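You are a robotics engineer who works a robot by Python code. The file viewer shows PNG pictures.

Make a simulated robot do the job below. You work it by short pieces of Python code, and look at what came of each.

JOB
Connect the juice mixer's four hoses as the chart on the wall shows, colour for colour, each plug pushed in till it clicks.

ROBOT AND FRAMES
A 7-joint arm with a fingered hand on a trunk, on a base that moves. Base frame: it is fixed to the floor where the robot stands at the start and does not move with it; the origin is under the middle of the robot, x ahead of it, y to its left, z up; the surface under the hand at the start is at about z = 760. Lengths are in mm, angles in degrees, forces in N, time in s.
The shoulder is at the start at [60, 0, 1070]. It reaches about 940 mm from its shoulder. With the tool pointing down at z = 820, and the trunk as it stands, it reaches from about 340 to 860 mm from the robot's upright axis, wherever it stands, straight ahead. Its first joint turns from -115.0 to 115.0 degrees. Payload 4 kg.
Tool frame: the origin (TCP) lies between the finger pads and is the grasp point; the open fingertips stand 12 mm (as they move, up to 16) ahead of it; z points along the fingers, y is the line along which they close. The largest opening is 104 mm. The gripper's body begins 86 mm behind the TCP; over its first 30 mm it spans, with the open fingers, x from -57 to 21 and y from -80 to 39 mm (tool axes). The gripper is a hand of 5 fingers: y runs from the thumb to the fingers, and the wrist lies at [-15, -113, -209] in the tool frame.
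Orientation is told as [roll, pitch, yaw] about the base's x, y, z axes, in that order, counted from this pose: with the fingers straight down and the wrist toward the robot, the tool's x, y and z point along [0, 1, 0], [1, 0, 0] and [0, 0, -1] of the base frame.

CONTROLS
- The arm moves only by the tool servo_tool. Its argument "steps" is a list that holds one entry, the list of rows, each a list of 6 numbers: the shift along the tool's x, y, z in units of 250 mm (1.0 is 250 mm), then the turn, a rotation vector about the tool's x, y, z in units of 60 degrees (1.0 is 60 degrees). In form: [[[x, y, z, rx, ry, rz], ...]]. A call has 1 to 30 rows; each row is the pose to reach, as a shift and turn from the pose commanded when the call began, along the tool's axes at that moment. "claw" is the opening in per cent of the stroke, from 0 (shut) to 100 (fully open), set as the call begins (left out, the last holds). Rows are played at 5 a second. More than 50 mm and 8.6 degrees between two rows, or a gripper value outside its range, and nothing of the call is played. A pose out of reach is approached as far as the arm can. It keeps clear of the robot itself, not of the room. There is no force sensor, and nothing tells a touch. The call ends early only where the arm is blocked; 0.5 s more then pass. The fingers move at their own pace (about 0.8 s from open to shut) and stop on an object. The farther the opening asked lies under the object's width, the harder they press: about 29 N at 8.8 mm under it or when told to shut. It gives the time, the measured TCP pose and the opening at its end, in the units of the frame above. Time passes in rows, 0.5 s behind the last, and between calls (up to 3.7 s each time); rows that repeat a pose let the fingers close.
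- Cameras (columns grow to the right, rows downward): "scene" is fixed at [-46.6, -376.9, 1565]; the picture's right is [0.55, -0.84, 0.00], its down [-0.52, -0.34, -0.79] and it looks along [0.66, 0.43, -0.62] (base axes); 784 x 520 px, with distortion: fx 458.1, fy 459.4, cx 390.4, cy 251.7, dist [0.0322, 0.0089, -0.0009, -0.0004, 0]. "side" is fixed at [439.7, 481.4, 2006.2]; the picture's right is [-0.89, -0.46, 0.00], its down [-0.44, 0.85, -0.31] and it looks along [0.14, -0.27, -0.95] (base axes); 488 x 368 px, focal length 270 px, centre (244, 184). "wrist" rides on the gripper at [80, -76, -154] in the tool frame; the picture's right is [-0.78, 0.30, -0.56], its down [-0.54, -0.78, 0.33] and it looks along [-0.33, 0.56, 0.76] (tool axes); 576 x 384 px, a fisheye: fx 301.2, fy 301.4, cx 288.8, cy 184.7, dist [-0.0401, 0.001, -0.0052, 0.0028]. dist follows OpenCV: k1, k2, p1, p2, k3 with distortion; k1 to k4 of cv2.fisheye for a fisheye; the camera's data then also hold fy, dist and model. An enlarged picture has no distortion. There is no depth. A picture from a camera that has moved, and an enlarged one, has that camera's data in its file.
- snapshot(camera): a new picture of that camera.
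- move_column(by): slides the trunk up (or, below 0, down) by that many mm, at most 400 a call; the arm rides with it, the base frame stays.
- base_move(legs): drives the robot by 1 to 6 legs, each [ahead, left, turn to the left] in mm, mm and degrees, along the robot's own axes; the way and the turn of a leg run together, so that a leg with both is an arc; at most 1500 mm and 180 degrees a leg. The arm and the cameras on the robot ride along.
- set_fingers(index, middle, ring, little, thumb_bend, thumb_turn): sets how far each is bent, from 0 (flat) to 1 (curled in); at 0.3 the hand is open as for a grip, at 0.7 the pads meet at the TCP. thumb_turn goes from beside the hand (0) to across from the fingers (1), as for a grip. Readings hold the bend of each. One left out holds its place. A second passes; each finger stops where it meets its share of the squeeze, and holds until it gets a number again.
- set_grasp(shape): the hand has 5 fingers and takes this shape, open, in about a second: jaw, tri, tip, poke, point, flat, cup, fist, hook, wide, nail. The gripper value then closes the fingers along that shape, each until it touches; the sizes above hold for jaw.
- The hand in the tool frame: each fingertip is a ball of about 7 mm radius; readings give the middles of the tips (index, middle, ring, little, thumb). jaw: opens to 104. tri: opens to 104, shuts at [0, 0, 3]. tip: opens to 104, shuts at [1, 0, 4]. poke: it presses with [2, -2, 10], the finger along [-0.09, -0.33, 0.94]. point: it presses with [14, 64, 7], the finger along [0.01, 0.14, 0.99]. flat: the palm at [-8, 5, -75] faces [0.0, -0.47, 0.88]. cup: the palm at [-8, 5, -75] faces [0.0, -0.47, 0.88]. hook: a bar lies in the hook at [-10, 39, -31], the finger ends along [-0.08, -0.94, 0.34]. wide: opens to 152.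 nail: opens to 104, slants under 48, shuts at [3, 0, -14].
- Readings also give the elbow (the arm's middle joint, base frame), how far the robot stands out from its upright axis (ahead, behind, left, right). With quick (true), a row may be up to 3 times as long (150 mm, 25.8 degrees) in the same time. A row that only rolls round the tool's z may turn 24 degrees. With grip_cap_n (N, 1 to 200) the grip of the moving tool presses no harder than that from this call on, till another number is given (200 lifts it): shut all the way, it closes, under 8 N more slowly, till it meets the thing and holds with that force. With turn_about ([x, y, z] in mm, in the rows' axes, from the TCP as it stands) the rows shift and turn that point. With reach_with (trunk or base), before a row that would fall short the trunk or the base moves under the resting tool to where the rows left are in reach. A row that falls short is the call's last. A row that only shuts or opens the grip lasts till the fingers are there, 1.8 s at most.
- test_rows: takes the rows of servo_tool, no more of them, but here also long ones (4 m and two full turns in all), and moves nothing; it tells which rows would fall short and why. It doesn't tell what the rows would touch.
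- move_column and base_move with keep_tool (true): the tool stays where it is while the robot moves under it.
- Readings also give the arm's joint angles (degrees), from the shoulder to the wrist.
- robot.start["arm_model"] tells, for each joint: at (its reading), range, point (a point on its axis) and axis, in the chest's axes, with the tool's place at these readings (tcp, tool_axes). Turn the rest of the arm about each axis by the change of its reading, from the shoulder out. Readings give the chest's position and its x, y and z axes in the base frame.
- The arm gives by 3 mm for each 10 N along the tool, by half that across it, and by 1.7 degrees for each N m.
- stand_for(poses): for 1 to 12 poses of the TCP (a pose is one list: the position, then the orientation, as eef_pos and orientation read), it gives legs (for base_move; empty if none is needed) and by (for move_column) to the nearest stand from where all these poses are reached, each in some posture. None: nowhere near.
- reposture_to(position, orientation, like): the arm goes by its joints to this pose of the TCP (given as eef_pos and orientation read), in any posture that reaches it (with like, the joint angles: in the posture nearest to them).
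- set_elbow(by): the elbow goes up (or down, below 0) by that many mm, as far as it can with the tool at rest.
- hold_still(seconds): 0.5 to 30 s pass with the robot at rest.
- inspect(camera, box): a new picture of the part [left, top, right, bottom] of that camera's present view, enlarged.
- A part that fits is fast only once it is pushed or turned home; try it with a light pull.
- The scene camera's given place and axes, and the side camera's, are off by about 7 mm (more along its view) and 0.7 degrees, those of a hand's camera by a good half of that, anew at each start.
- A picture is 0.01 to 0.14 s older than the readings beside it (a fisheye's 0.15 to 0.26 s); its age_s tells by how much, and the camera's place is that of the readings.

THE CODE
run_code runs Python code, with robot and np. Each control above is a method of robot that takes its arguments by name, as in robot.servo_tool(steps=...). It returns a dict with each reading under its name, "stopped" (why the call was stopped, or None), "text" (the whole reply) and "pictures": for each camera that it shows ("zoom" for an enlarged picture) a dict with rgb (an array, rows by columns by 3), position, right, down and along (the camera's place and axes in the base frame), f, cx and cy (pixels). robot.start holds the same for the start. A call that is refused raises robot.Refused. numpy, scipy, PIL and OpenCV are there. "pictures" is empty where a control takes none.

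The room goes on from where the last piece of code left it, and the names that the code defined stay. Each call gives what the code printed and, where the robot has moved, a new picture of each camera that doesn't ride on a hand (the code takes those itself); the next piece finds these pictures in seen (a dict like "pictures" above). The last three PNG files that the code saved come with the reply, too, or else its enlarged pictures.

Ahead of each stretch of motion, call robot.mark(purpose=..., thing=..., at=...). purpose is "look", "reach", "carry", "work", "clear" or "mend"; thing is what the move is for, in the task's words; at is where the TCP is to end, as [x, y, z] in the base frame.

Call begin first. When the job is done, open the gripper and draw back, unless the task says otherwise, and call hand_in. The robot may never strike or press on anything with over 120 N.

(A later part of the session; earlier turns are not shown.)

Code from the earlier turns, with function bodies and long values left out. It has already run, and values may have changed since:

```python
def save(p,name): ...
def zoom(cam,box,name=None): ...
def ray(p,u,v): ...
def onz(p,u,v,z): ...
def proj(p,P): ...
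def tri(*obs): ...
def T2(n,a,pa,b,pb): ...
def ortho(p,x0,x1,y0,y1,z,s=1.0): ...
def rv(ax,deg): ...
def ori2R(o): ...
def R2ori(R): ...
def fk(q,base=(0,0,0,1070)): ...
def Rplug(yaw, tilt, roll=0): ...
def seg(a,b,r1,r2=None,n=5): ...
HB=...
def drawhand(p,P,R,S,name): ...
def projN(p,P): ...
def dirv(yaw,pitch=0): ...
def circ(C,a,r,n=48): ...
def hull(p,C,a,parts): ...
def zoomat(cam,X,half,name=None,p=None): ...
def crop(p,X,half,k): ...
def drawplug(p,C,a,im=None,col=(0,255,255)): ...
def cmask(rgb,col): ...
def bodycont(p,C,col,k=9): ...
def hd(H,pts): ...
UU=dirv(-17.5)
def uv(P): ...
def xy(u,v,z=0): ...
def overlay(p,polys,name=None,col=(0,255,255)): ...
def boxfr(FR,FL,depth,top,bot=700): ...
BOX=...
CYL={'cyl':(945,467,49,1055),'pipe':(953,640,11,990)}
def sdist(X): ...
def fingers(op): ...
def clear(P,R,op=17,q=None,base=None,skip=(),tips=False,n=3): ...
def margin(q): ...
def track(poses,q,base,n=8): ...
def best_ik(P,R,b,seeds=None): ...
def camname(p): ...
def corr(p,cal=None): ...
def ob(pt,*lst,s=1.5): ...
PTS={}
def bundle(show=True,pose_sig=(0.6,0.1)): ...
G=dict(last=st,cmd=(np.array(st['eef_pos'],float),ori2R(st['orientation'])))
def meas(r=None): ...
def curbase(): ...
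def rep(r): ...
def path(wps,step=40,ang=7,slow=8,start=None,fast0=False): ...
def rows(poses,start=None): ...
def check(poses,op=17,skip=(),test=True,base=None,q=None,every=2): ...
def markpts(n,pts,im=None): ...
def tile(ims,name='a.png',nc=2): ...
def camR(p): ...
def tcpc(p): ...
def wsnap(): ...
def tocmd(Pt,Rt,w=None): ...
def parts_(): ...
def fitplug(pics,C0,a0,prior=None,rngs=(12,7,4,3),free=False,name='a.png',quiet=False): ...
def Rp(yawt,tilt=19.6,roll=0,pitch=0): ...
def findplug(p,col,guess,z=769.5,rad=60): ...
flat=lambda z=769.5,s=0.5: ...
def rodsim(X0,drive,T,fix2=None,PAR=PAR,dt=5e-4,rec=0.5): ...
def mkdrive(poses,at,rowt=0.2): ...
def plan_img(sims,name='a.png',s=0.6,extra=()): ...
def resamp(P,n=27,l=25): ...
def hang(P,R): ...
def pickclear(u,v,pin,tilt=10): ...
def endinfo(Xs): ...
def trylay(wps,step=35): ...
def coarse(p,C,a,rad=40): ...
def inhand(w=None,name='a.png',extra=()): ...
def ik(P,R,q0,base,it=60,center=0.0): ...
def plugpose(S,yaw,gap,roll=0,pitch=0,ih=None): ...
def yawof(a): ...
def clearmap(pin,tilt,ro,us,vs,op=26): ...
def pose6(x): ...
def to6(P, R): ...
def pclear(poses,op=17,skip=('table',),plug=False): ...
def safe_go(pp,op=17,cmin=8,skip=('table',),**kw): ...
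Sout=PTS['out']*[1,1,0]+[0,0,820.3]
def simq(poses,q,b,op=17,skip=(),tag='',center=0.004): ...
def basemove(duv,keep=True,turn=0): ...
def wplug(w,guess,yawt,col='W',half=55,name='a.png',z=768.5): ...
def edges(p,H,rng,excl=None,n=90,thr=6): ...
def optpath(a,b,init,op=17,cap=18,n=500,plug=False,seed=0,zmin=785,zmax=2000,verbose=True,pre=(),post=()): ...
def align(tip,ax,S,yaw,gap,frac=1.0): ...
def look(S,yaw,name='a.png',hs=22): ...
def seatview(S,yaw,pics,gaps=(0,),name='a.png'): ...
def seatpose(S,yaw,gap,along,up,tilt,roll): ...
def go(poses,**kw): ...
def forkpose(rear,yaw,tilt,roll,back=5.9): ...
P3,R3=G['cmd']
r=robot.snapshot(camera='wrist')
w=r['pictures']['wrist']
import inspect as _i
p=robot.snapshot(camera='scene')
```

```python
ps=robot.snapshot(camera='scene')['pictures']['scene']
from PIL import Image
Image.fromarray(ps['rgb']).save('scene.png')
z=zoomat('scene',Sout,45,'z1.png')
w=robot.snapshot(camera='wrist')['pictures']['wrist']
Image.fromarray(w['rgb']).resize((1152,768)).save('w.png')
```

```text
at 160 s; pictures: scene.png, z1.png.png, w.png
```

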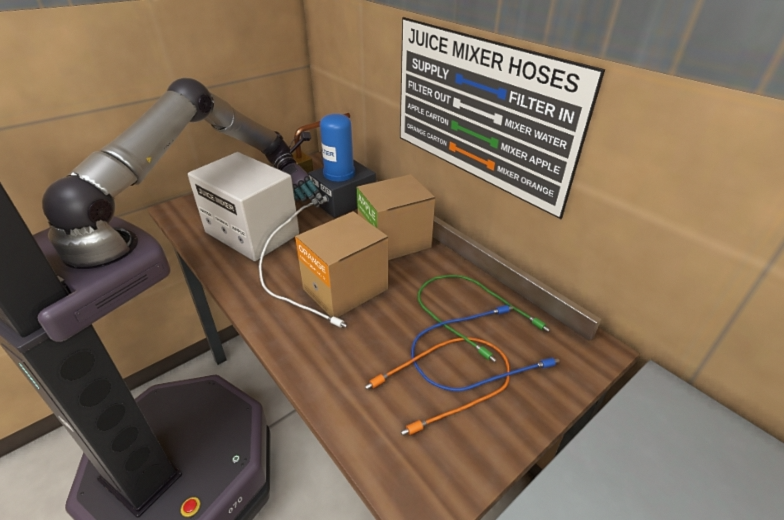

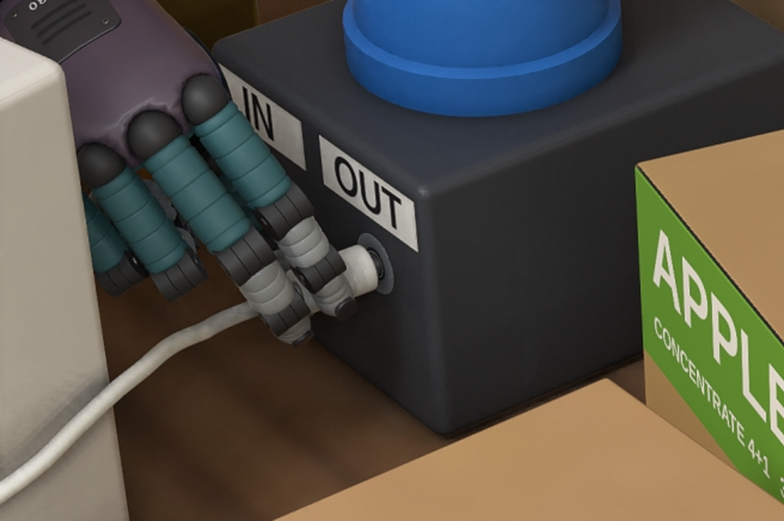

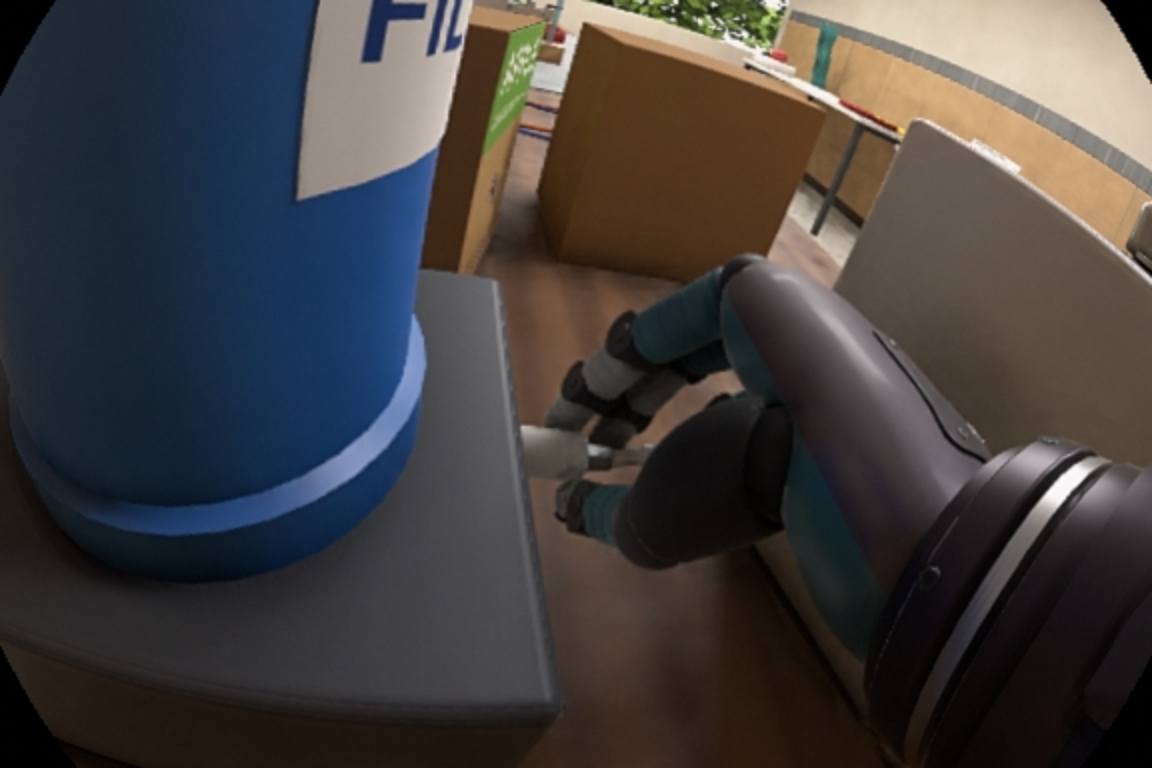

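```python
robot.mark(purpose='mend',thing='white hose plug in FILTER OUT',at=[float(x) for x in G['cmd'][0]])
r=robot.set_grasp(shape='tip');rep(r)
print(r['text'][:1500])
```

```text
t 160.7 pos [837.0, 463.2, 819.1] ori [26.2, -20.7, -129.9] w 99.2 q [-9.5, 73.1, 0.6, 56.0, 126.6, -91.1, -16.1] base [206.2, 558.5, 0.2] 1068.6 stopped None
time: 160.7
eef_pos: [837.0, 463.2, 819.1]
orientation: [26.2, -20.7, -129.9]
gripper_width: 99.2
shape: tip
bend: [0.31, 0.91, 0.95, 0.96, 0.33, 0.99]
fingertips: [[1.4, 58.0, 3.0], [-9.3, -3.0, -43.8], [-25.3, -6.5, -55.9], [-37.4, -8.0, -62.5], [-1.7, -56.3, 1.6]]
joint angles: [-9.5, 73.1, 0.6, 56.0, 126.6, -91.1, -16.1]
elbow: [597.1, 608.7, 1170.0]
trunk travel left (down, up): [-648.0, 342.0]
robot x, y, heading: [206.2, 558.5, 0.2]
stands out: [721.0, 276.0, 276.0, 276.0]
chest position: [209.3, 558.4, 1068.6]
chest axes: [[1.0, 0.002, -0.0018], [-0.002, 1.0, -0.0011], [0.0018, 0.0011, 1.0]]
at 161 s; pictures: scene, side
```

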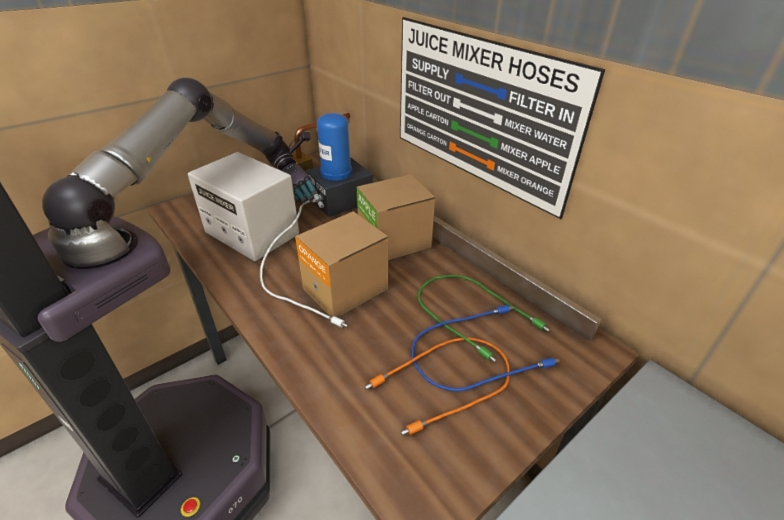

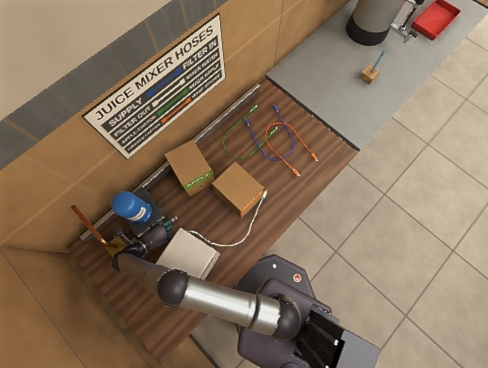

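```python
z2=zoomat('scene',Sout,45,'z2')
look(Sout,-17.5)
```

```text
tcp [660.8 693.1 817.4 -22.3  26.2 -20.7] socket px [421.4 244.1] [200.5 224. ]
at 161 s; pictures: z2.png, a.png, b.png
```

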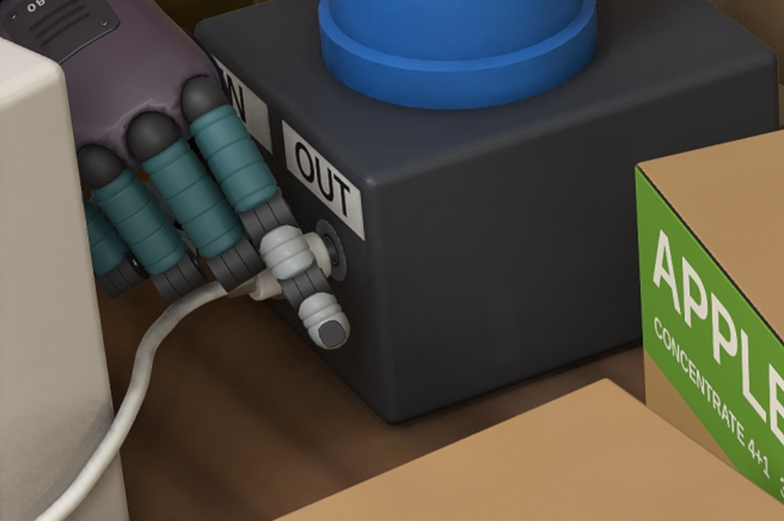

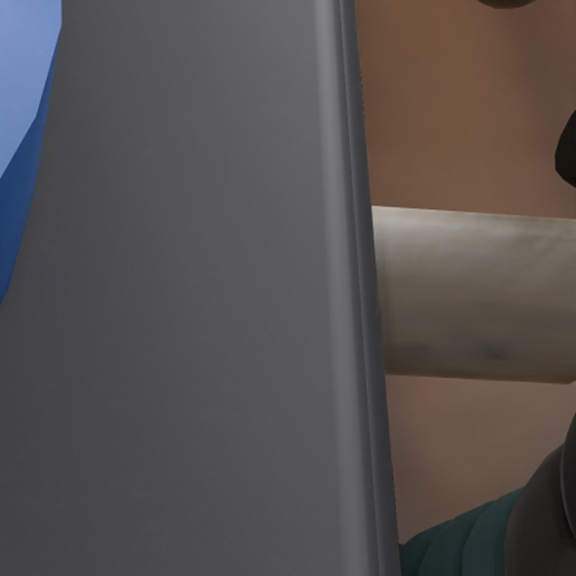

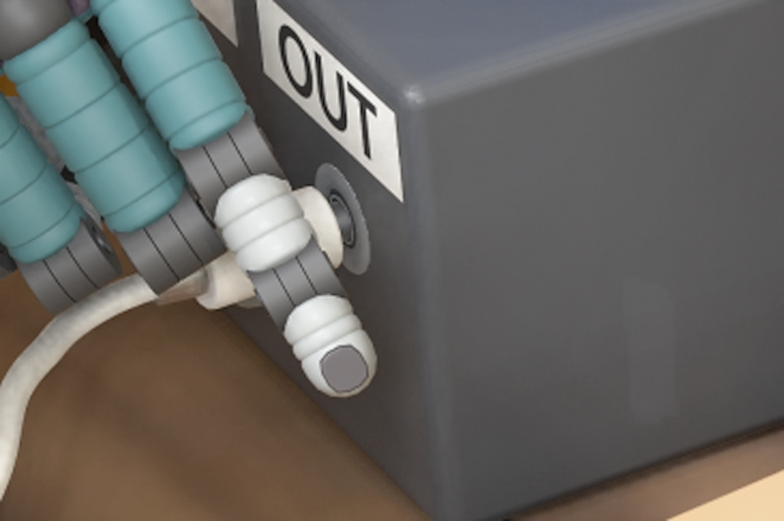

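```python
za=corr(z);zb=corr(z2)
for nm,a,b,h in [('top FR',(425,190),(372,180),863),('bot FR',(445,434),(395,424),760),('top FL',(218,48),(198,25),863),('sock',(374,263),(330,250),820.3),('cyl',(482,116),(460,108),863)]:
    A_=onz(za,a,h);B_=onz(zb,b,h);print(nm,uv(A_),uv(B_),np.array(uv(B_))-np.array(uv(A_)))
w=wsnap();Image.fromarray(w['rgb']).resize((1152,768)).save('w.png')
zs=zoomat('side',Sout,40,'zs')
print(BOX,CYL)
```

```text
Traceback (most recent call last):
  File "code90", line 3, in <module>
    A_=onz(za,a,h);B_=onz(zb,b,h);print(nm,uv(A_),uv(B_),np.array(uv(B_))-np.array(uv(A_)))
TypeError: onz() missing 1 required positional argument: 'z'
at 161 s; pictures: none, as the robot has not moved
```

```python
for nm,a,b,h in [('top FR',(425,190),(372,180),863),('bot FR',(445,434),(395,424),760),('top FL',(218,48),(198,25),863),('sock',(374,263),(330,250),820.3),('cyl',(482,116),(460,108),863)]:
    A_=onz(za,*a,h);B_=onz(zb,*b,h);print(nm,uv(A_),uv(B_),np.array(uv(B_))-np.array(uv(A_)))
w=wsnap();Image.fromarray(w['rgb']).resize((1152,768)).save('w.png')
zs=zoomat('side',Sout,40,'zs')
print(BOX,CYL)
```

```text
top FR [694.4 656.9] [683.9 673.9] [-10.5  17.1]
bot FR [696.1 660.1] [685.7 676.8] [-10.5  16.7]
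top FL [691.8 788.4] [695.2 808.1] [ 3.4 19.6]
sock [690.2 688.7] [682.8 705.9] [-7.4 17.2]
cyl [738.5 687.2] [735.6 696.8] [-2.9  9.6]
{'mixer': (array([658.3, 569.8, 830.5]), array([[ 1. ,  0.1,  0. ],
       [-0.1,  1. ,  0. ],
       [ 0. ,  0. ,  1. ]]), array([ 83. , 114.3, 130.5])), 'orange': (array([619.8, 188.5, 815.5]), array([[ 1. ,  0.3,  0. ],
       [-0.3,  1. ,  0. ],
       [ 0. ,  0. ,  1. ]]), array([ 84. ,  68.2, 115.5])), 'apple': (array([858.7, 194.8, 815.5]), array([[ 0.9,  0.5,  0. ],
       [-0.5,  0.9,  0. ],
       [ 0. ,  0. ,  1. ]]), array([ 84. ,  68.1, 115.5])), 'filter': (array([955.3, 457.4, 781.5]), array([[ 1. ,  0.3,  0. ],
       [-0.3,  1. ,  0. ],
       [ 0. ,  0. ,  1. ]]), array([84. , 67.5, 81.5])), 'supply': (array([955.4, 635.6, 785. ]), array([[ 1. ,  0.3,  0. ],
       [-0.3,  1. ,  0. ],
       [ 0. ,  0. ,  1. ]]), array([31. , 33.5, 85. ])), 'table': (array([693.8, 221.6, 740. ]), array([[ 1. ,  0.3,  0. ],
       [-0.3,  1. ,  0. ],
       [ 0. ,  0. ,  1. ]]), array([340., 660.,  20.])), 'wall': (array([1005.1,  -54.8, 1250. ]), array([[ 1. ,  0.3,  0. ],
       [-0.3,  1. ,  0. ],
       [ 0. ,  0. ,  1. ]]), array([  50., 1150., 1250.])), 'lwall': (array([ 438.2, 1057.2, 1250. ]), array([[ 1. ,  0.3,  0. ],
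       [-0.3,  1. ,  0. ],
       [ 0. ,  0. ,  1. ]]), array([1000.,   50., 1250.])), 'rail': (array([963.3, 147.1, 757.5]), array([[ 1. ,  0.3,  0. ],
       [-0.3,  1. ,  0. ],
       [ 0. ,  0. ,  1. ]]), array([ 12.5, 560. ,  57.5]))} {'cyl': (np.float64(947.3044661634873), np.float64(460.4511357209474), 48, 1055), 'pipe': (np.float64(954.252766545291), np.float64(635.4617671745943), 11, 990)}
at 161 s; pictures: w.png, zs.png
```

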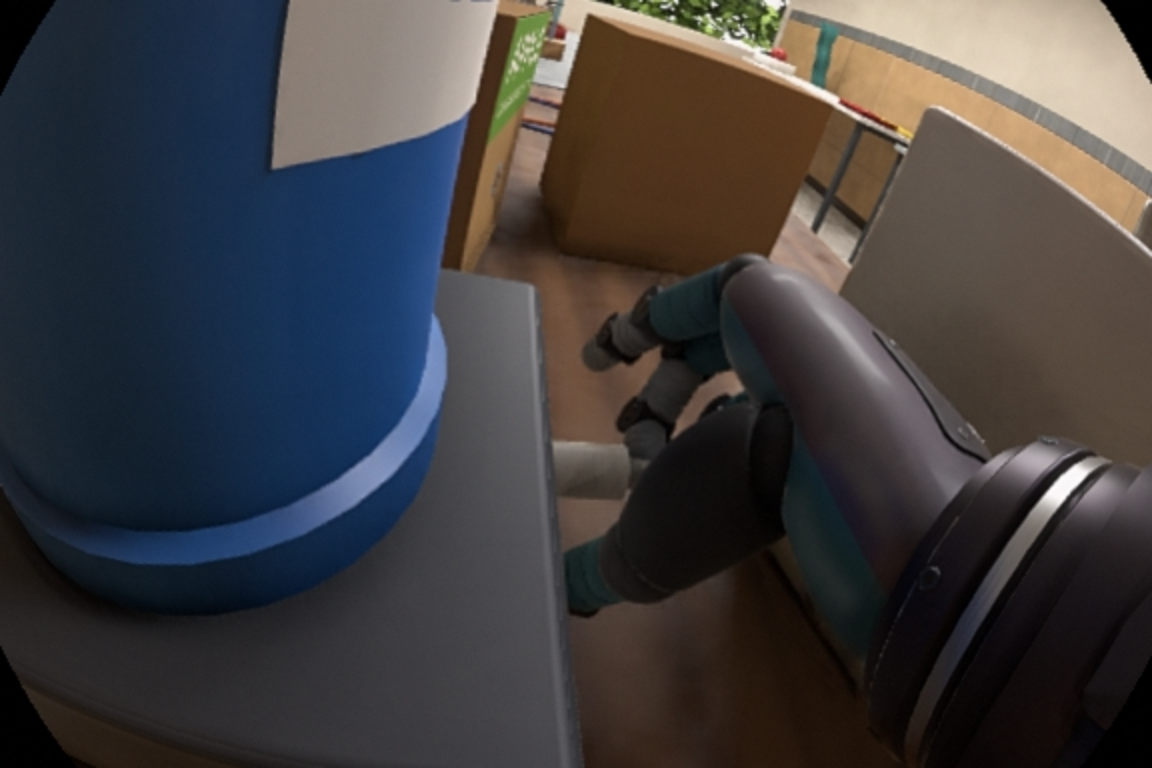

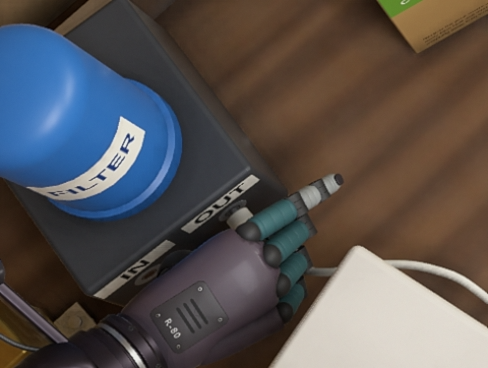

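```python
def movefilter(Sold,Snew,dth):
    Q=rv([0,0,1],dth);T=lambda X:Q@(np.array(X,float)-Sold)+Snew
    c,A,h=BOX['filter'];BOX['filter']=(T(c),A@Q.T,h)
    x,y,r_,zt=CYL['cyl'];c=T([x,y,0]);CYL['cyl']=(c[0],c[1],r_,zt)
    return T
print(HB)
Sin0=PTS['in'].copy();Sout0=np.array(Sout).copy()
S1=Sout0+xy(-7.4,17.2,0)
```

```text
[[ -15.  -113.  -209.    41. ]
 [ -15.  -101.8 -194.    40.2]
 [ -15.   -90.5 -179.    39.5]
 [ -15.   -79.2 -164.    38.8]
 [ -15.   -68.  -149.    38. ]
 [  84.   -83.  -163.    21. ]
 [  84.   -83.  -163.     8. ]
 [  65.5  -82.2 -163.5    8. ]
 [  47.   -81.5 -164.     8. ]
 [  28.5  -80.8 -164.5    8. ]
 [  10.   -80.  -165.     8. ]
 [   2.   -45.  -120.    19. ]
 [   3.5  -28.8 -111.2   18. ]
 [   5.   -12.5 -102.5   17. ]
 [   6.5    3.8  -93.8   16. ]
 [   8.    20.   -85.    15. ]
 [ -36.   -45.  -120.    20. ]
 [ -37.5  -30.  -112.5   19. ]
 [ -39.   -15.  -105.    18. ]
 [ -40.5    0.   -97.5   17. ]
 [ -42.    15.   -90.    16. ]
 [ -17.   -45.  -122.    22. ]
 [ -17.   -28.2 -113.5   20.5]
 [ -17.   -11.5 -105.    19. ]
 [ -17.     5.2  -96.5   17.5]
 [ -17.    22.   -88.    16. ]
 [   3.   -42.  -105.    17. ]
 [   2.8  -44.5  -92.5   16. ]
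 [   2.5  -47.   -80.    15. ]
 [   2.2  -49.5  -67.5   14. ]
 [   2.   -52.   -55.    13. ]]
at 161 s; pictures: none, as the robot has not moved
```

```python
T=movefilter(Sout0,S1,-5.9);Sin1=T(Sin0);print(uv(S1),uv(Sin1))
yo=-17.5-5.9
w=wsnap();Pc,Rc=tcpc(w)
zw=corr(zoomat('wrist',S1-dirv(yo)*22,48,None,w));zc=corr(zoomat('scene',S1-dirv(yo)*10,14,None))
seatview(S1,yo,[zw,zc],gaps=(4.6,),name='a.png')
c,A,h=BOX['filter'];top=[c+A@(h*np.array(s_)) for s_ in [(-1,-1,1),(1,-1,1),(1,1,1),(-1,1,1)]]
zs2=corr(zoomat('side',c+[0,0,80],40,None));zc2=corr(zoomat('scene',c+[0,0,60],55,None))
tile([overlay(zs2,[top]),overlay(zc2,[top])],'b.png')
```

```text
[682.5 705.1] [689.5 776.6]
at 161 s; pictures: a.png, b.png
```

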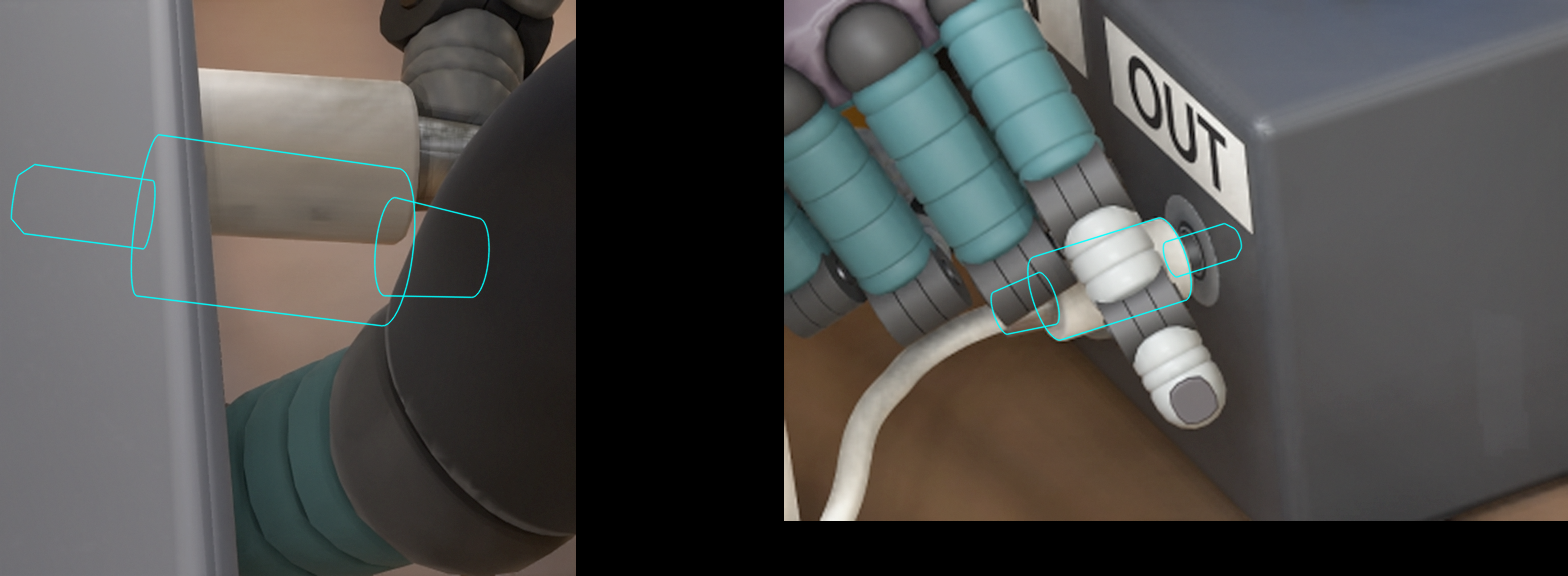

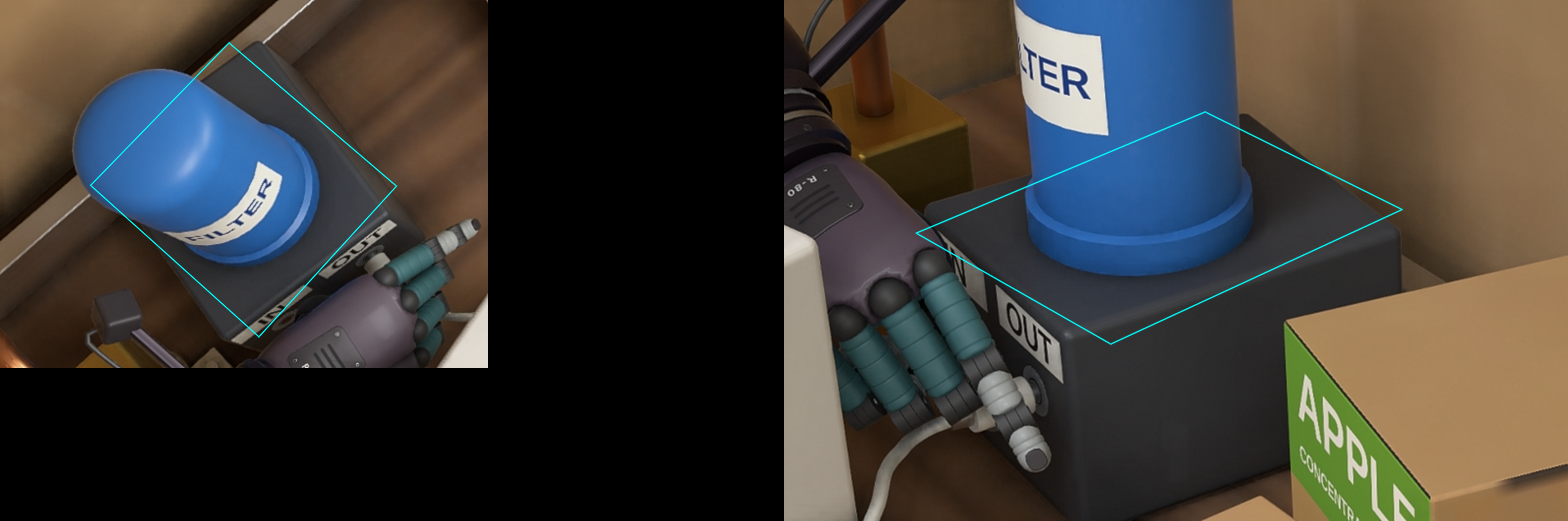

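```python
c,A,h=BOX['filter'];Q=rv([0,0,1],-5.9);BOX['filter']=(c,Q@Q@A,h)
def movefilter(Sold,Snew,dth):
    Q=rv([0,0,1],dth);T=lambda X:Q@(np.array(X,float)-Sold)+Snew
    c,A,h=BOX['filter'];BOX['filter']=(T(c),Q@A,h)
    x,y,r_,zt=CYL['cyl'];c=T([x,y,0]);CYL['cyl']=(c[0],c[1],r_,zt)
    return T
r=robot.hold_still(seconds=0.5);rep(r);print(r['bend'],r['fingertips'])
w=wsnap();Pc,Rc=tcpc(w);print(to6(Pc,Rc))
zw=corr(zoomat('wrist',S1-dirv(yo)*22,48,None,w));zc=corr(zoomat('scene',S1-dirv(yo)*10,14,None))
seatview(S1,yo,[zw,zc],gaps=(4.6,),name='a.png')
c,A,h=BOX['filter'];top=[c+A@(h*np.array(s_)) for s_ in [(-1,-1,1),(1,-1,1),(1,1,1),(-1,1,1)]]
zs2=corr(zoomat('side',c+[0,0,80],40,None));zc2=corr(zoomat('scene',c+[0,0,60],55,None))
tile([overlay(zs2,[top]),overlay(zc2,[top])],'b.png')
```

```text
t 161.2 pos [839.1, 462.2, 817.5] ori [26.0, -20.7, -129.7] w 92.9 q [-9.5, 73.2, 0.7, 56.0, 126.7, -91.1, -16.3] base [206.2, 558.5, 0.2] 1068.4 stopped None
[0.3, 0.93, 0.95, 0.96, 0.34, 0.99] [[0.5, 58.2, 2.8], [-9.3, -4.2, -46.7], [-24.4, -6.8, -55.1], [-37.4, -8.0, -62.5], [-2.2, -58.4, 2.1]]
[659.9 691.8 817.8 -22.2  26.  -20.8]
at 162 s; pictures: scene, side, a.png, b.png
```

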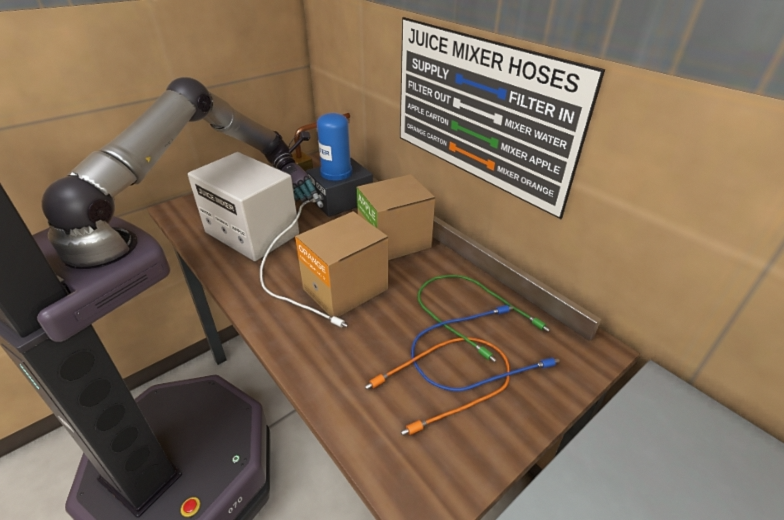

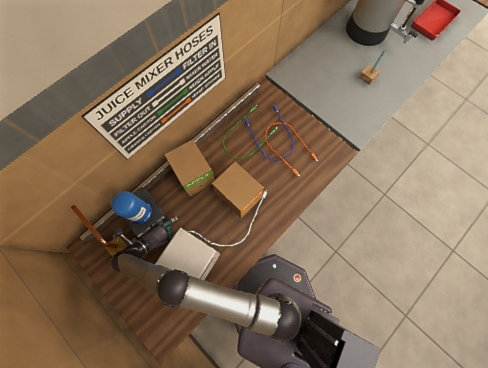

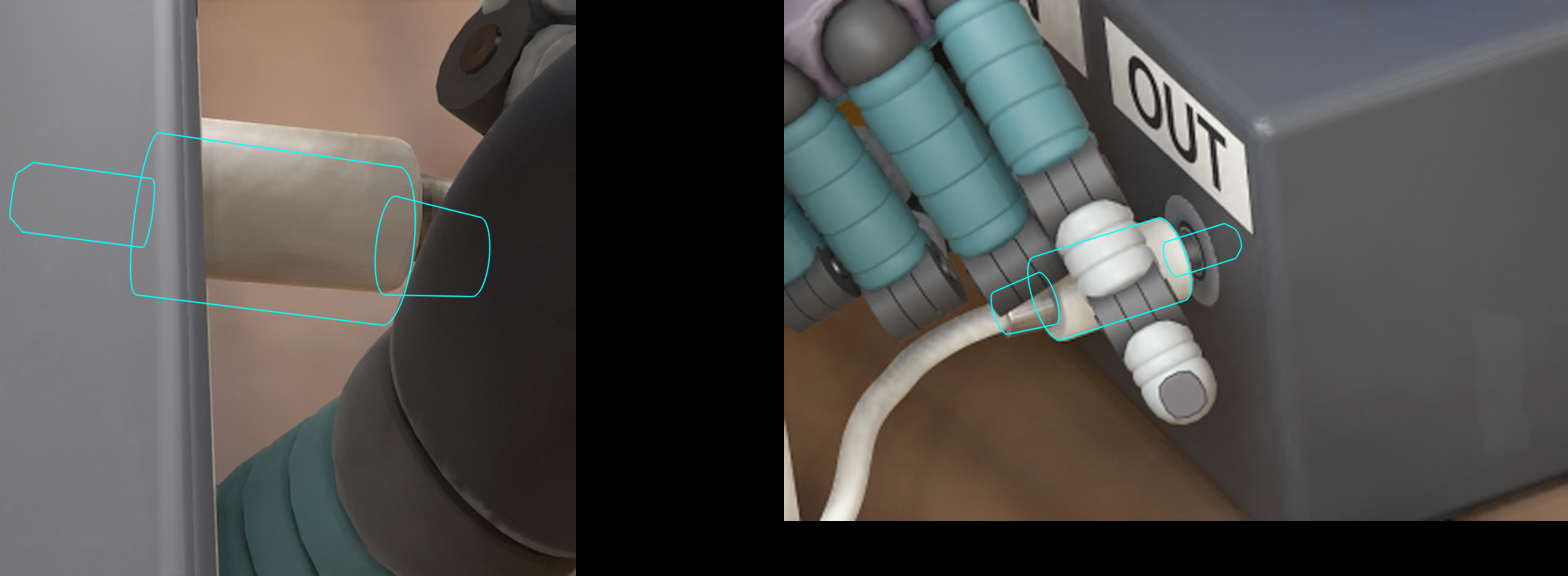

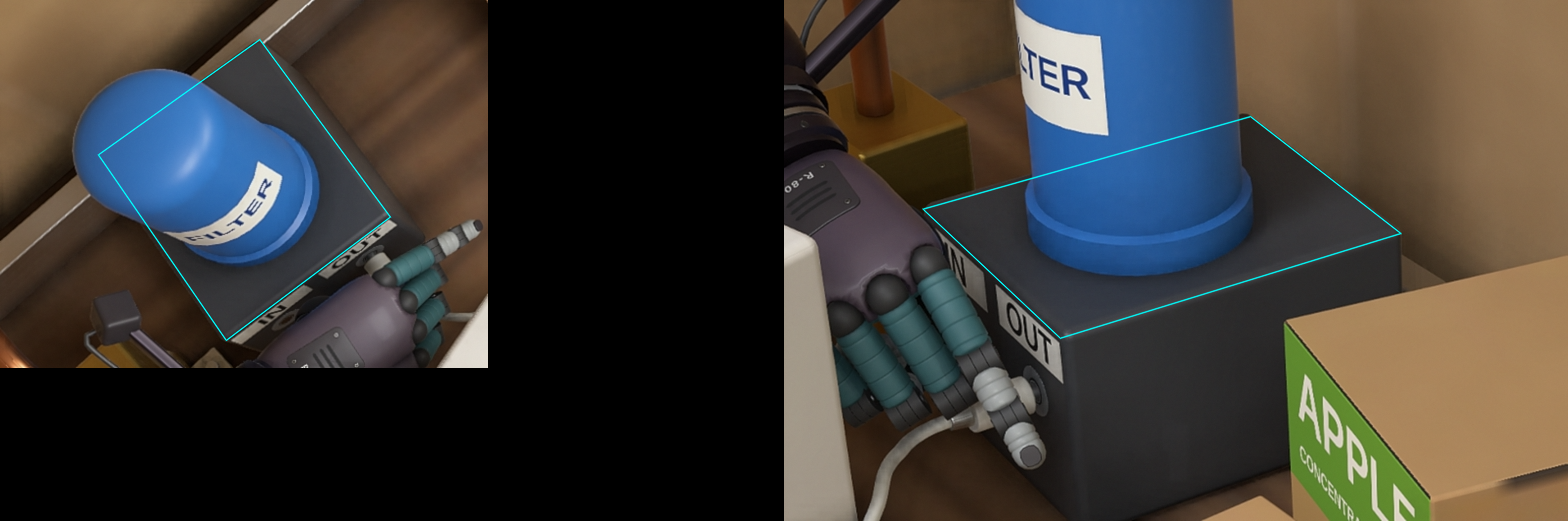

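```python
Sout=S1.copy()
C,a=fitplug([zw,zc],S1-dirv(yo)*18.2+xy(0,-1.5,0),dirv(yo+2),prior=lambda C,a:[(C[2]-820.5)/0.7,a[2]/0.03],name='a.png',rngs=(10,6,4,3))
print(uv(C),C[2],'gap',(S1-C)@dirv(yo)-13.55)
print('cmd',to6(*G['cmd']),'meas',to6(*meas()),'cam',to6(Pc,Rc))
```

```text
C [845.3 473.5 821. ] yaw -21.0 pitch 0.3 rms 0.87 sd [0.2 0.2 0.2 1.6 1.1]
[663.8 705.8] 821.0247193818655 gap 5.187812421842356
cmd [662.  693.7 817.8 -22.4  26.2 -20.5] meas [661.3 693.1 817.5 -22.2  26.  -20.7] cam [659.9 691.8 817.8 -22.2  26.  -20.8]
at 162 s; pictures: a.png
```

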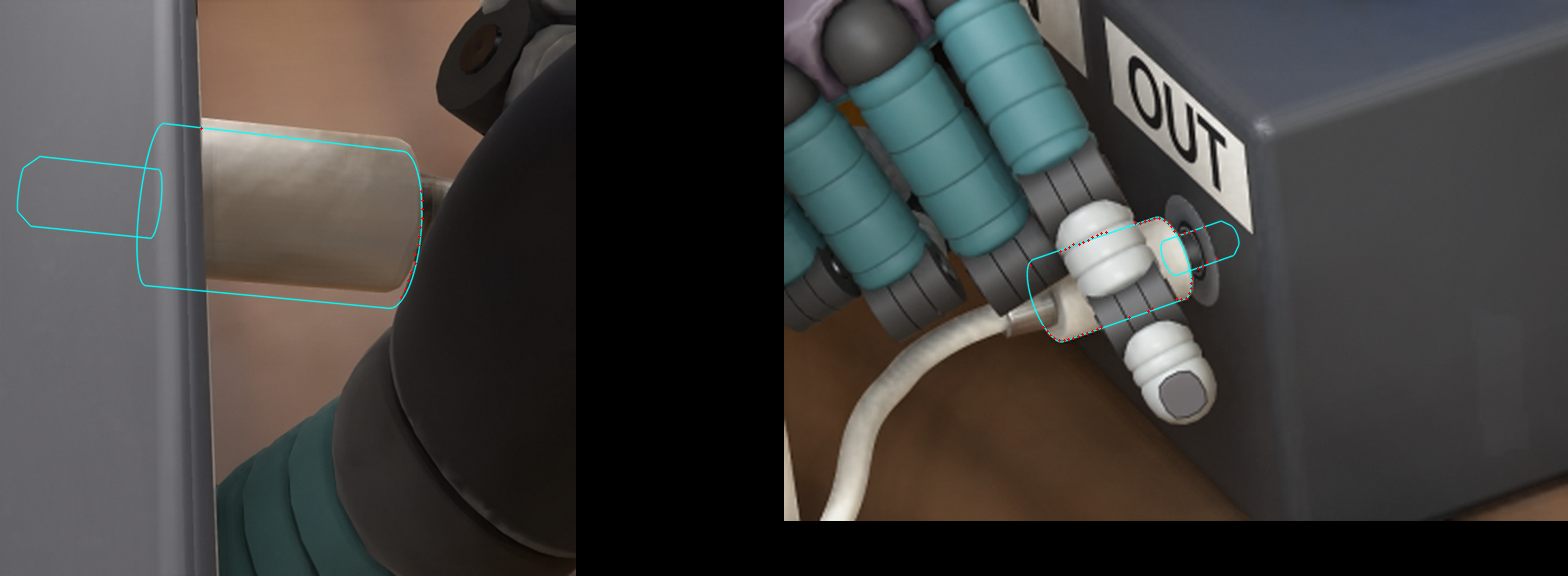

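```python
Rt=Rp(-13,24,-20)
X=xy(661.8,706.0,820.6)
Pt=X-Rt@np.array([0.3,0,3.8])+xy(0.7,0.5,0.2)
print(to6(Pt,Rt),clear(Pt,Rt,25,n=4))
robot.mark(purpose='reach',thing='white hose plug in FILTER OUT',at=[float(x) for x in Pt])
pp=path([(Pt,Rt)],step=6,ang=4,slow=3);print(len(pp))
ok=safe_go(pp,op=25,cmin=1,claw=27,grip_cap_n=25)
print(G['last']['fingertips'],G['last']['bend'])
w=wsnap();Pc,Rc=tcpc(w);print(to6(*meas()),to6(Pc,Rc))
zw=corr(zoomat('wrist',S1-dirv(yo)*22,48,None,w));zc=corr(zoomat('scene',S1-dirv(yo)*10,14,None))
seatview(S1,yo,[zw,zc],gaps=(4.6,),name='a.png')
```

```text
[661.  708.  823.9 -13.   24.  -20. ] [('filter', 15), ('pipe', 21), ('mixer', 29), ('cyl', 42)]
4
 4 rows; end q [-10.  70.   2.  62. 123. -85. -19.] err 0 margin 25 jump 2 ('filter', 8, 0)
t 164.0 pos [842.8, 477.4, 824.4] ori [24.2, -20.0, -120.3] w 29.2 q [-11.5, 68.7, -0.2, 63.5, 124.1, -84.1, -18.4] base [206.2, 558.4, 0.2] 1066.6 stopped None
[[0.7, 16.3, 2.9], [-9.3, -3.4, -47.8], [-24.4, -6.8, -55.1], [-37.4, -8.0, -62.5], [-0.7, -24.7, 3.2]] [0.63, 0.93, 0.95, 0.97, 0.57, 1.0]
[660.2 708.7 824.4 -12.8  24.2 -20. ] [660.4 707.7 823.  -12.8  24.2 -20.1]
at 164 s; pictures: scene, side, a.png
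```

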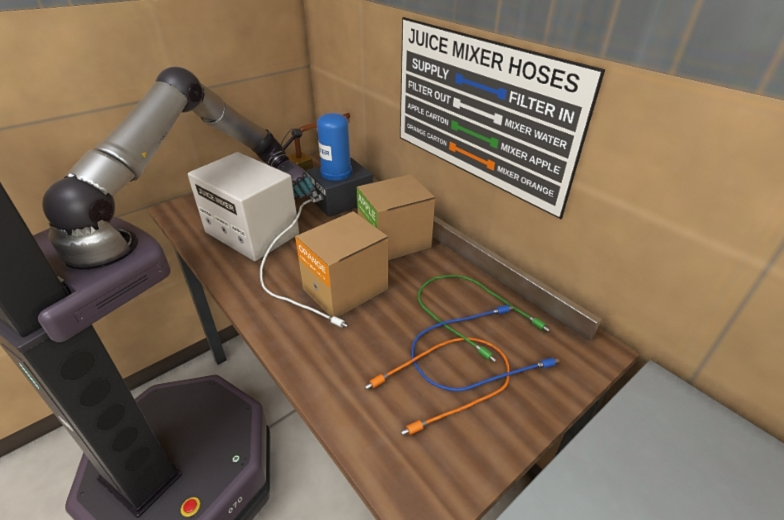

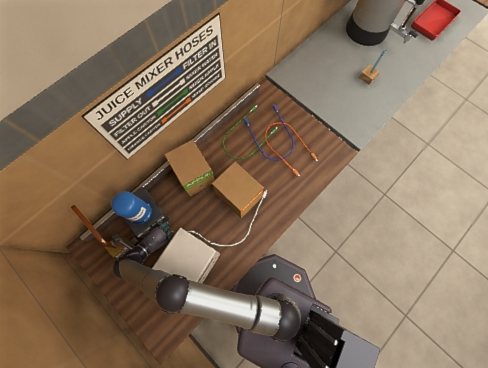

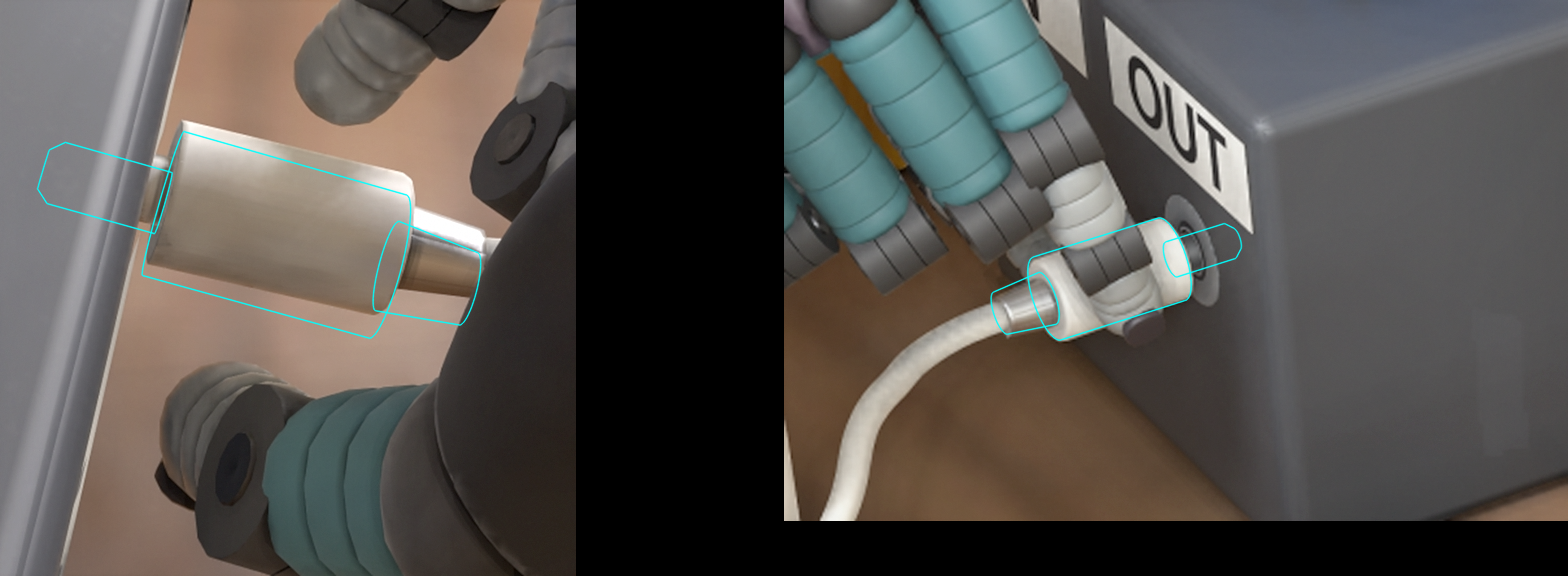

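```python
def sv(S,yaw,gaps=(4.6,),hs=14,name='a.png'):
    w=wsnap();Pc,Rc=tcpc(w);print('cmd',to6(*G['cmd']),'meas',to6(*meas()),'cam',to6(Pc,Rc));print([G['last']['fingertips'][i] for i in (0,1,4)],G['last']['bend'])
    zw=corr(zoomat('wrist',S-dirv(yaw)*20,48,None,w));zc=corr(zoomat('scene',S-dirv(yaw)*10,hs,None))
    seatview(S,yaw,[zw,zc],gaps=gaps,name=name);return zw,zc
P0_,R0_=G['cmd']
robot.mark(purpose='work',thing='white hose plug in FILTER OUT',at=[float(x) for x in P0_+dirv(yo)*9])
Pn=P0_+xy(0,-0.8,0)
go([(Pn,R0_)]*3,claw=0,grip_cap_n=25)
zw,zc=sv(S1,yo)
```

```text
t 166.2 pos [844.1, 476.9, 823.4] ori [24.2, -20.0, -120.3] w 16.2 q [-11.5, 68.7, -0.2, 63.3, 124.1, -84.1, -18.5] base [206.2, 558.5, 0.2] 1066.6 stopped None
cmd [661.  707.2 823.9 -13.   24.  -20. ] meas [661.6 708.7 823.4 -12.8  24.2 -20. ] cam [661.2 709.  822.8 -12.8  24.2 -20. ]
[[1.3, 13.6, 4.0], [-9.0, -3.2, -57.9], [-1.5, -11.9, 2.0]] [0.67, 1.0, 1.0, 1.0, 0.65, 1.0]
at 166 s; pictures: scene, side, a.png
```

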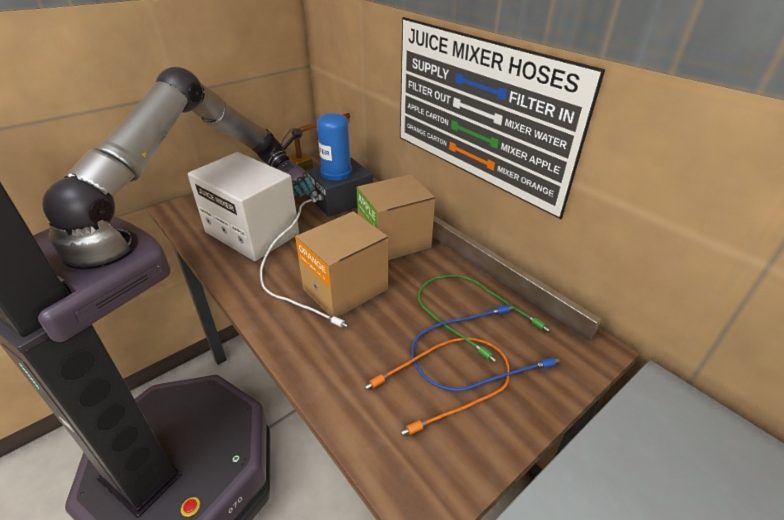

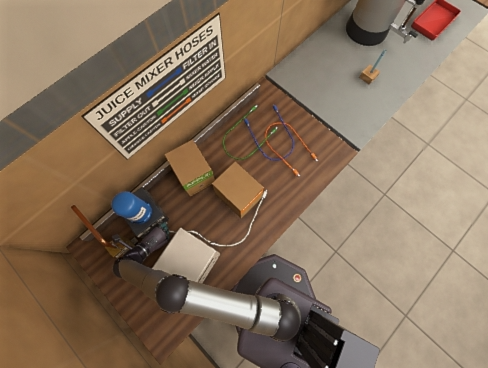

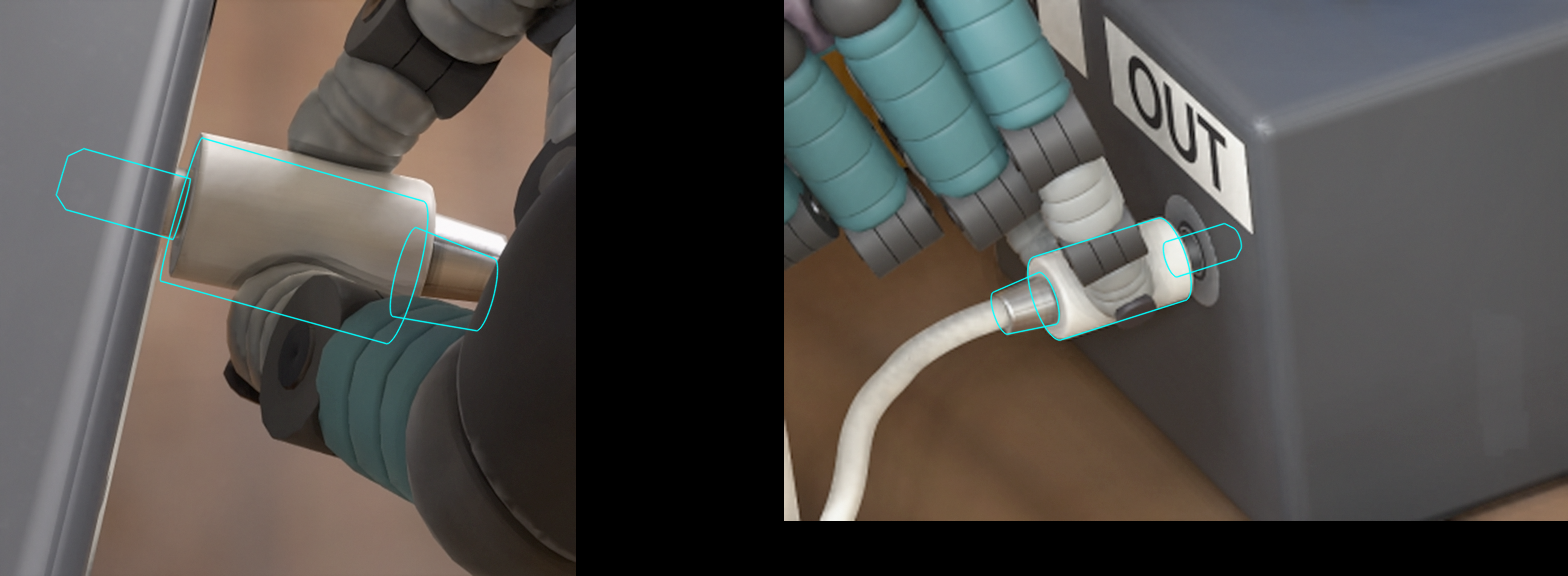

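```python
P0_,R0_=G['cmd'];A=dirv(yo);Lf=dirv(yo+90)
pp=[(P0_+A*s_+Lf*l_,R0_) for s_,l_ in [(1,1),(3,1.8),(5,2),(7,2)]]
go(pp)
zw,zc=sv(S1,yo)
```

```text
t 167.4 pos [845.3, 477.5, 824.1] ori [24.0, -20.2, -120.5] w 15.8 q [-11.3, 69.4, -0.1, 62.0, 124.3, -84.8, -19.2] base [206.0, 558.5, 0.2] 1066.6 stopped None
cmd [668.2 708.5 823.9 -13.   24.  -20. ] meas [662.6 709.6 824.1 -13.   24.  -20.2] cam [661.9 708.8 823.5 -12.9  24.  -20. ]
[[1.3, 13.6, 4.0], [-9.0, -0.7, -58.1], [-1.9, -11.5, 2.0]] [0.66, 1.0, 1.0, 1.0, 0.65, 1.0]
at 167 s; pictures: scene, side, a.png
```

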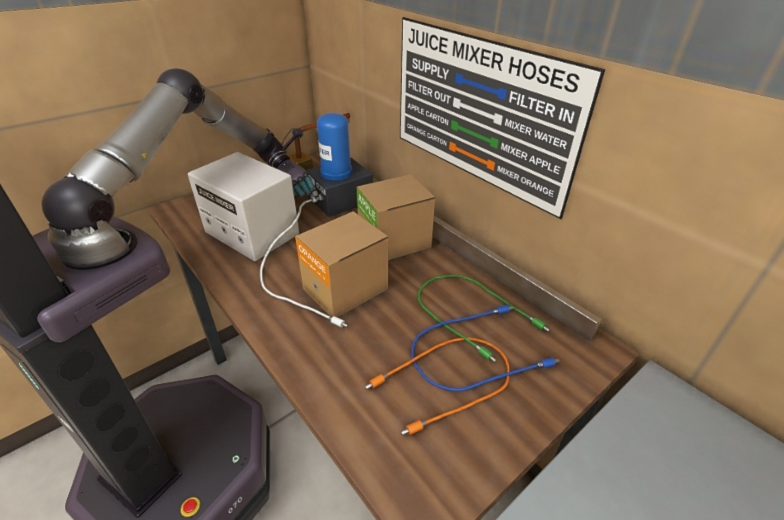

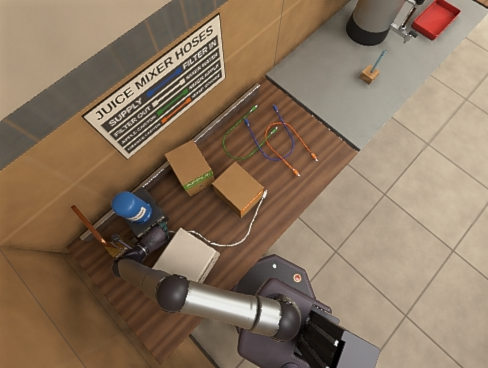

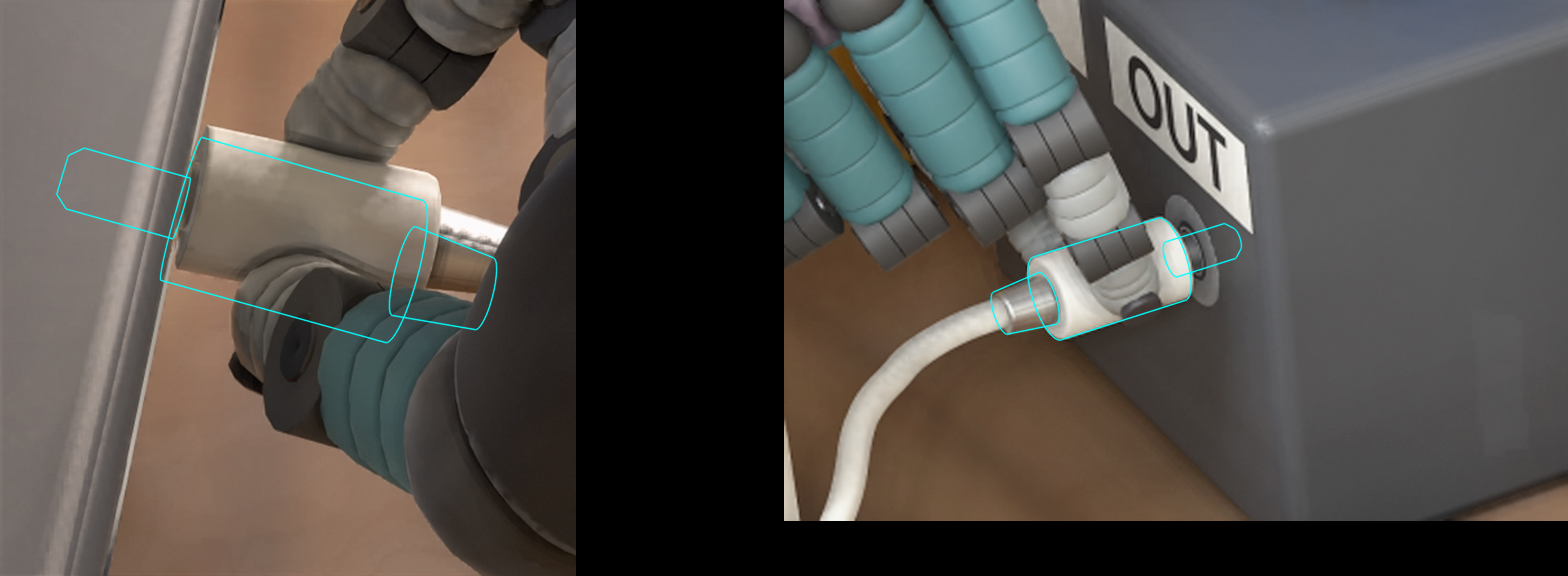

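```python
P0_,R0_=G['cmd'];Up=np.array([0,0,1.])
pp=[]
for i in range(1,11):
    th=np.radians(45*i);rad=2.2*np.sin(np.pi*min(1,i/10))**0.5 if i<10 else 0
    pp.append((P0_+A*min(3,0.5*i)+Lf*(min(2.,0.7*i)+rad*np.cos(th))+Up*(rad*np.sin(th)-min(0.7,0.2*i)),R0_))
go(pp)
zw,zc=sv(S1,yo)
```

```text
t 169.8 pos [847.1, 477.5, 823.3] ori [23.9, -20.2, -120.6] w 16.3 q [-11.2, 69.9, 0.1, 61.1, 124.2, -85.3, -19.6] base [206.2, 558.4, 0.2] 1066.6 stopped None
cmd [671.3 710.2 823.2 -13.   24.  -20. ] meas [664.3 710.1 823.3 -13.1  23.9 -20.2] cam [665.1 709.6 822.7 -13.1  23.9 -20.2]
[[-0.2, 14.3, 2.8], [-9.0, -0.7, -58.1], [-1.2, -10.6, 2.2]] [0.65, 1.0, 1.0, 1.0, 0.65, 1.0]
at 170 s; pictures: scene, side, a.png
```

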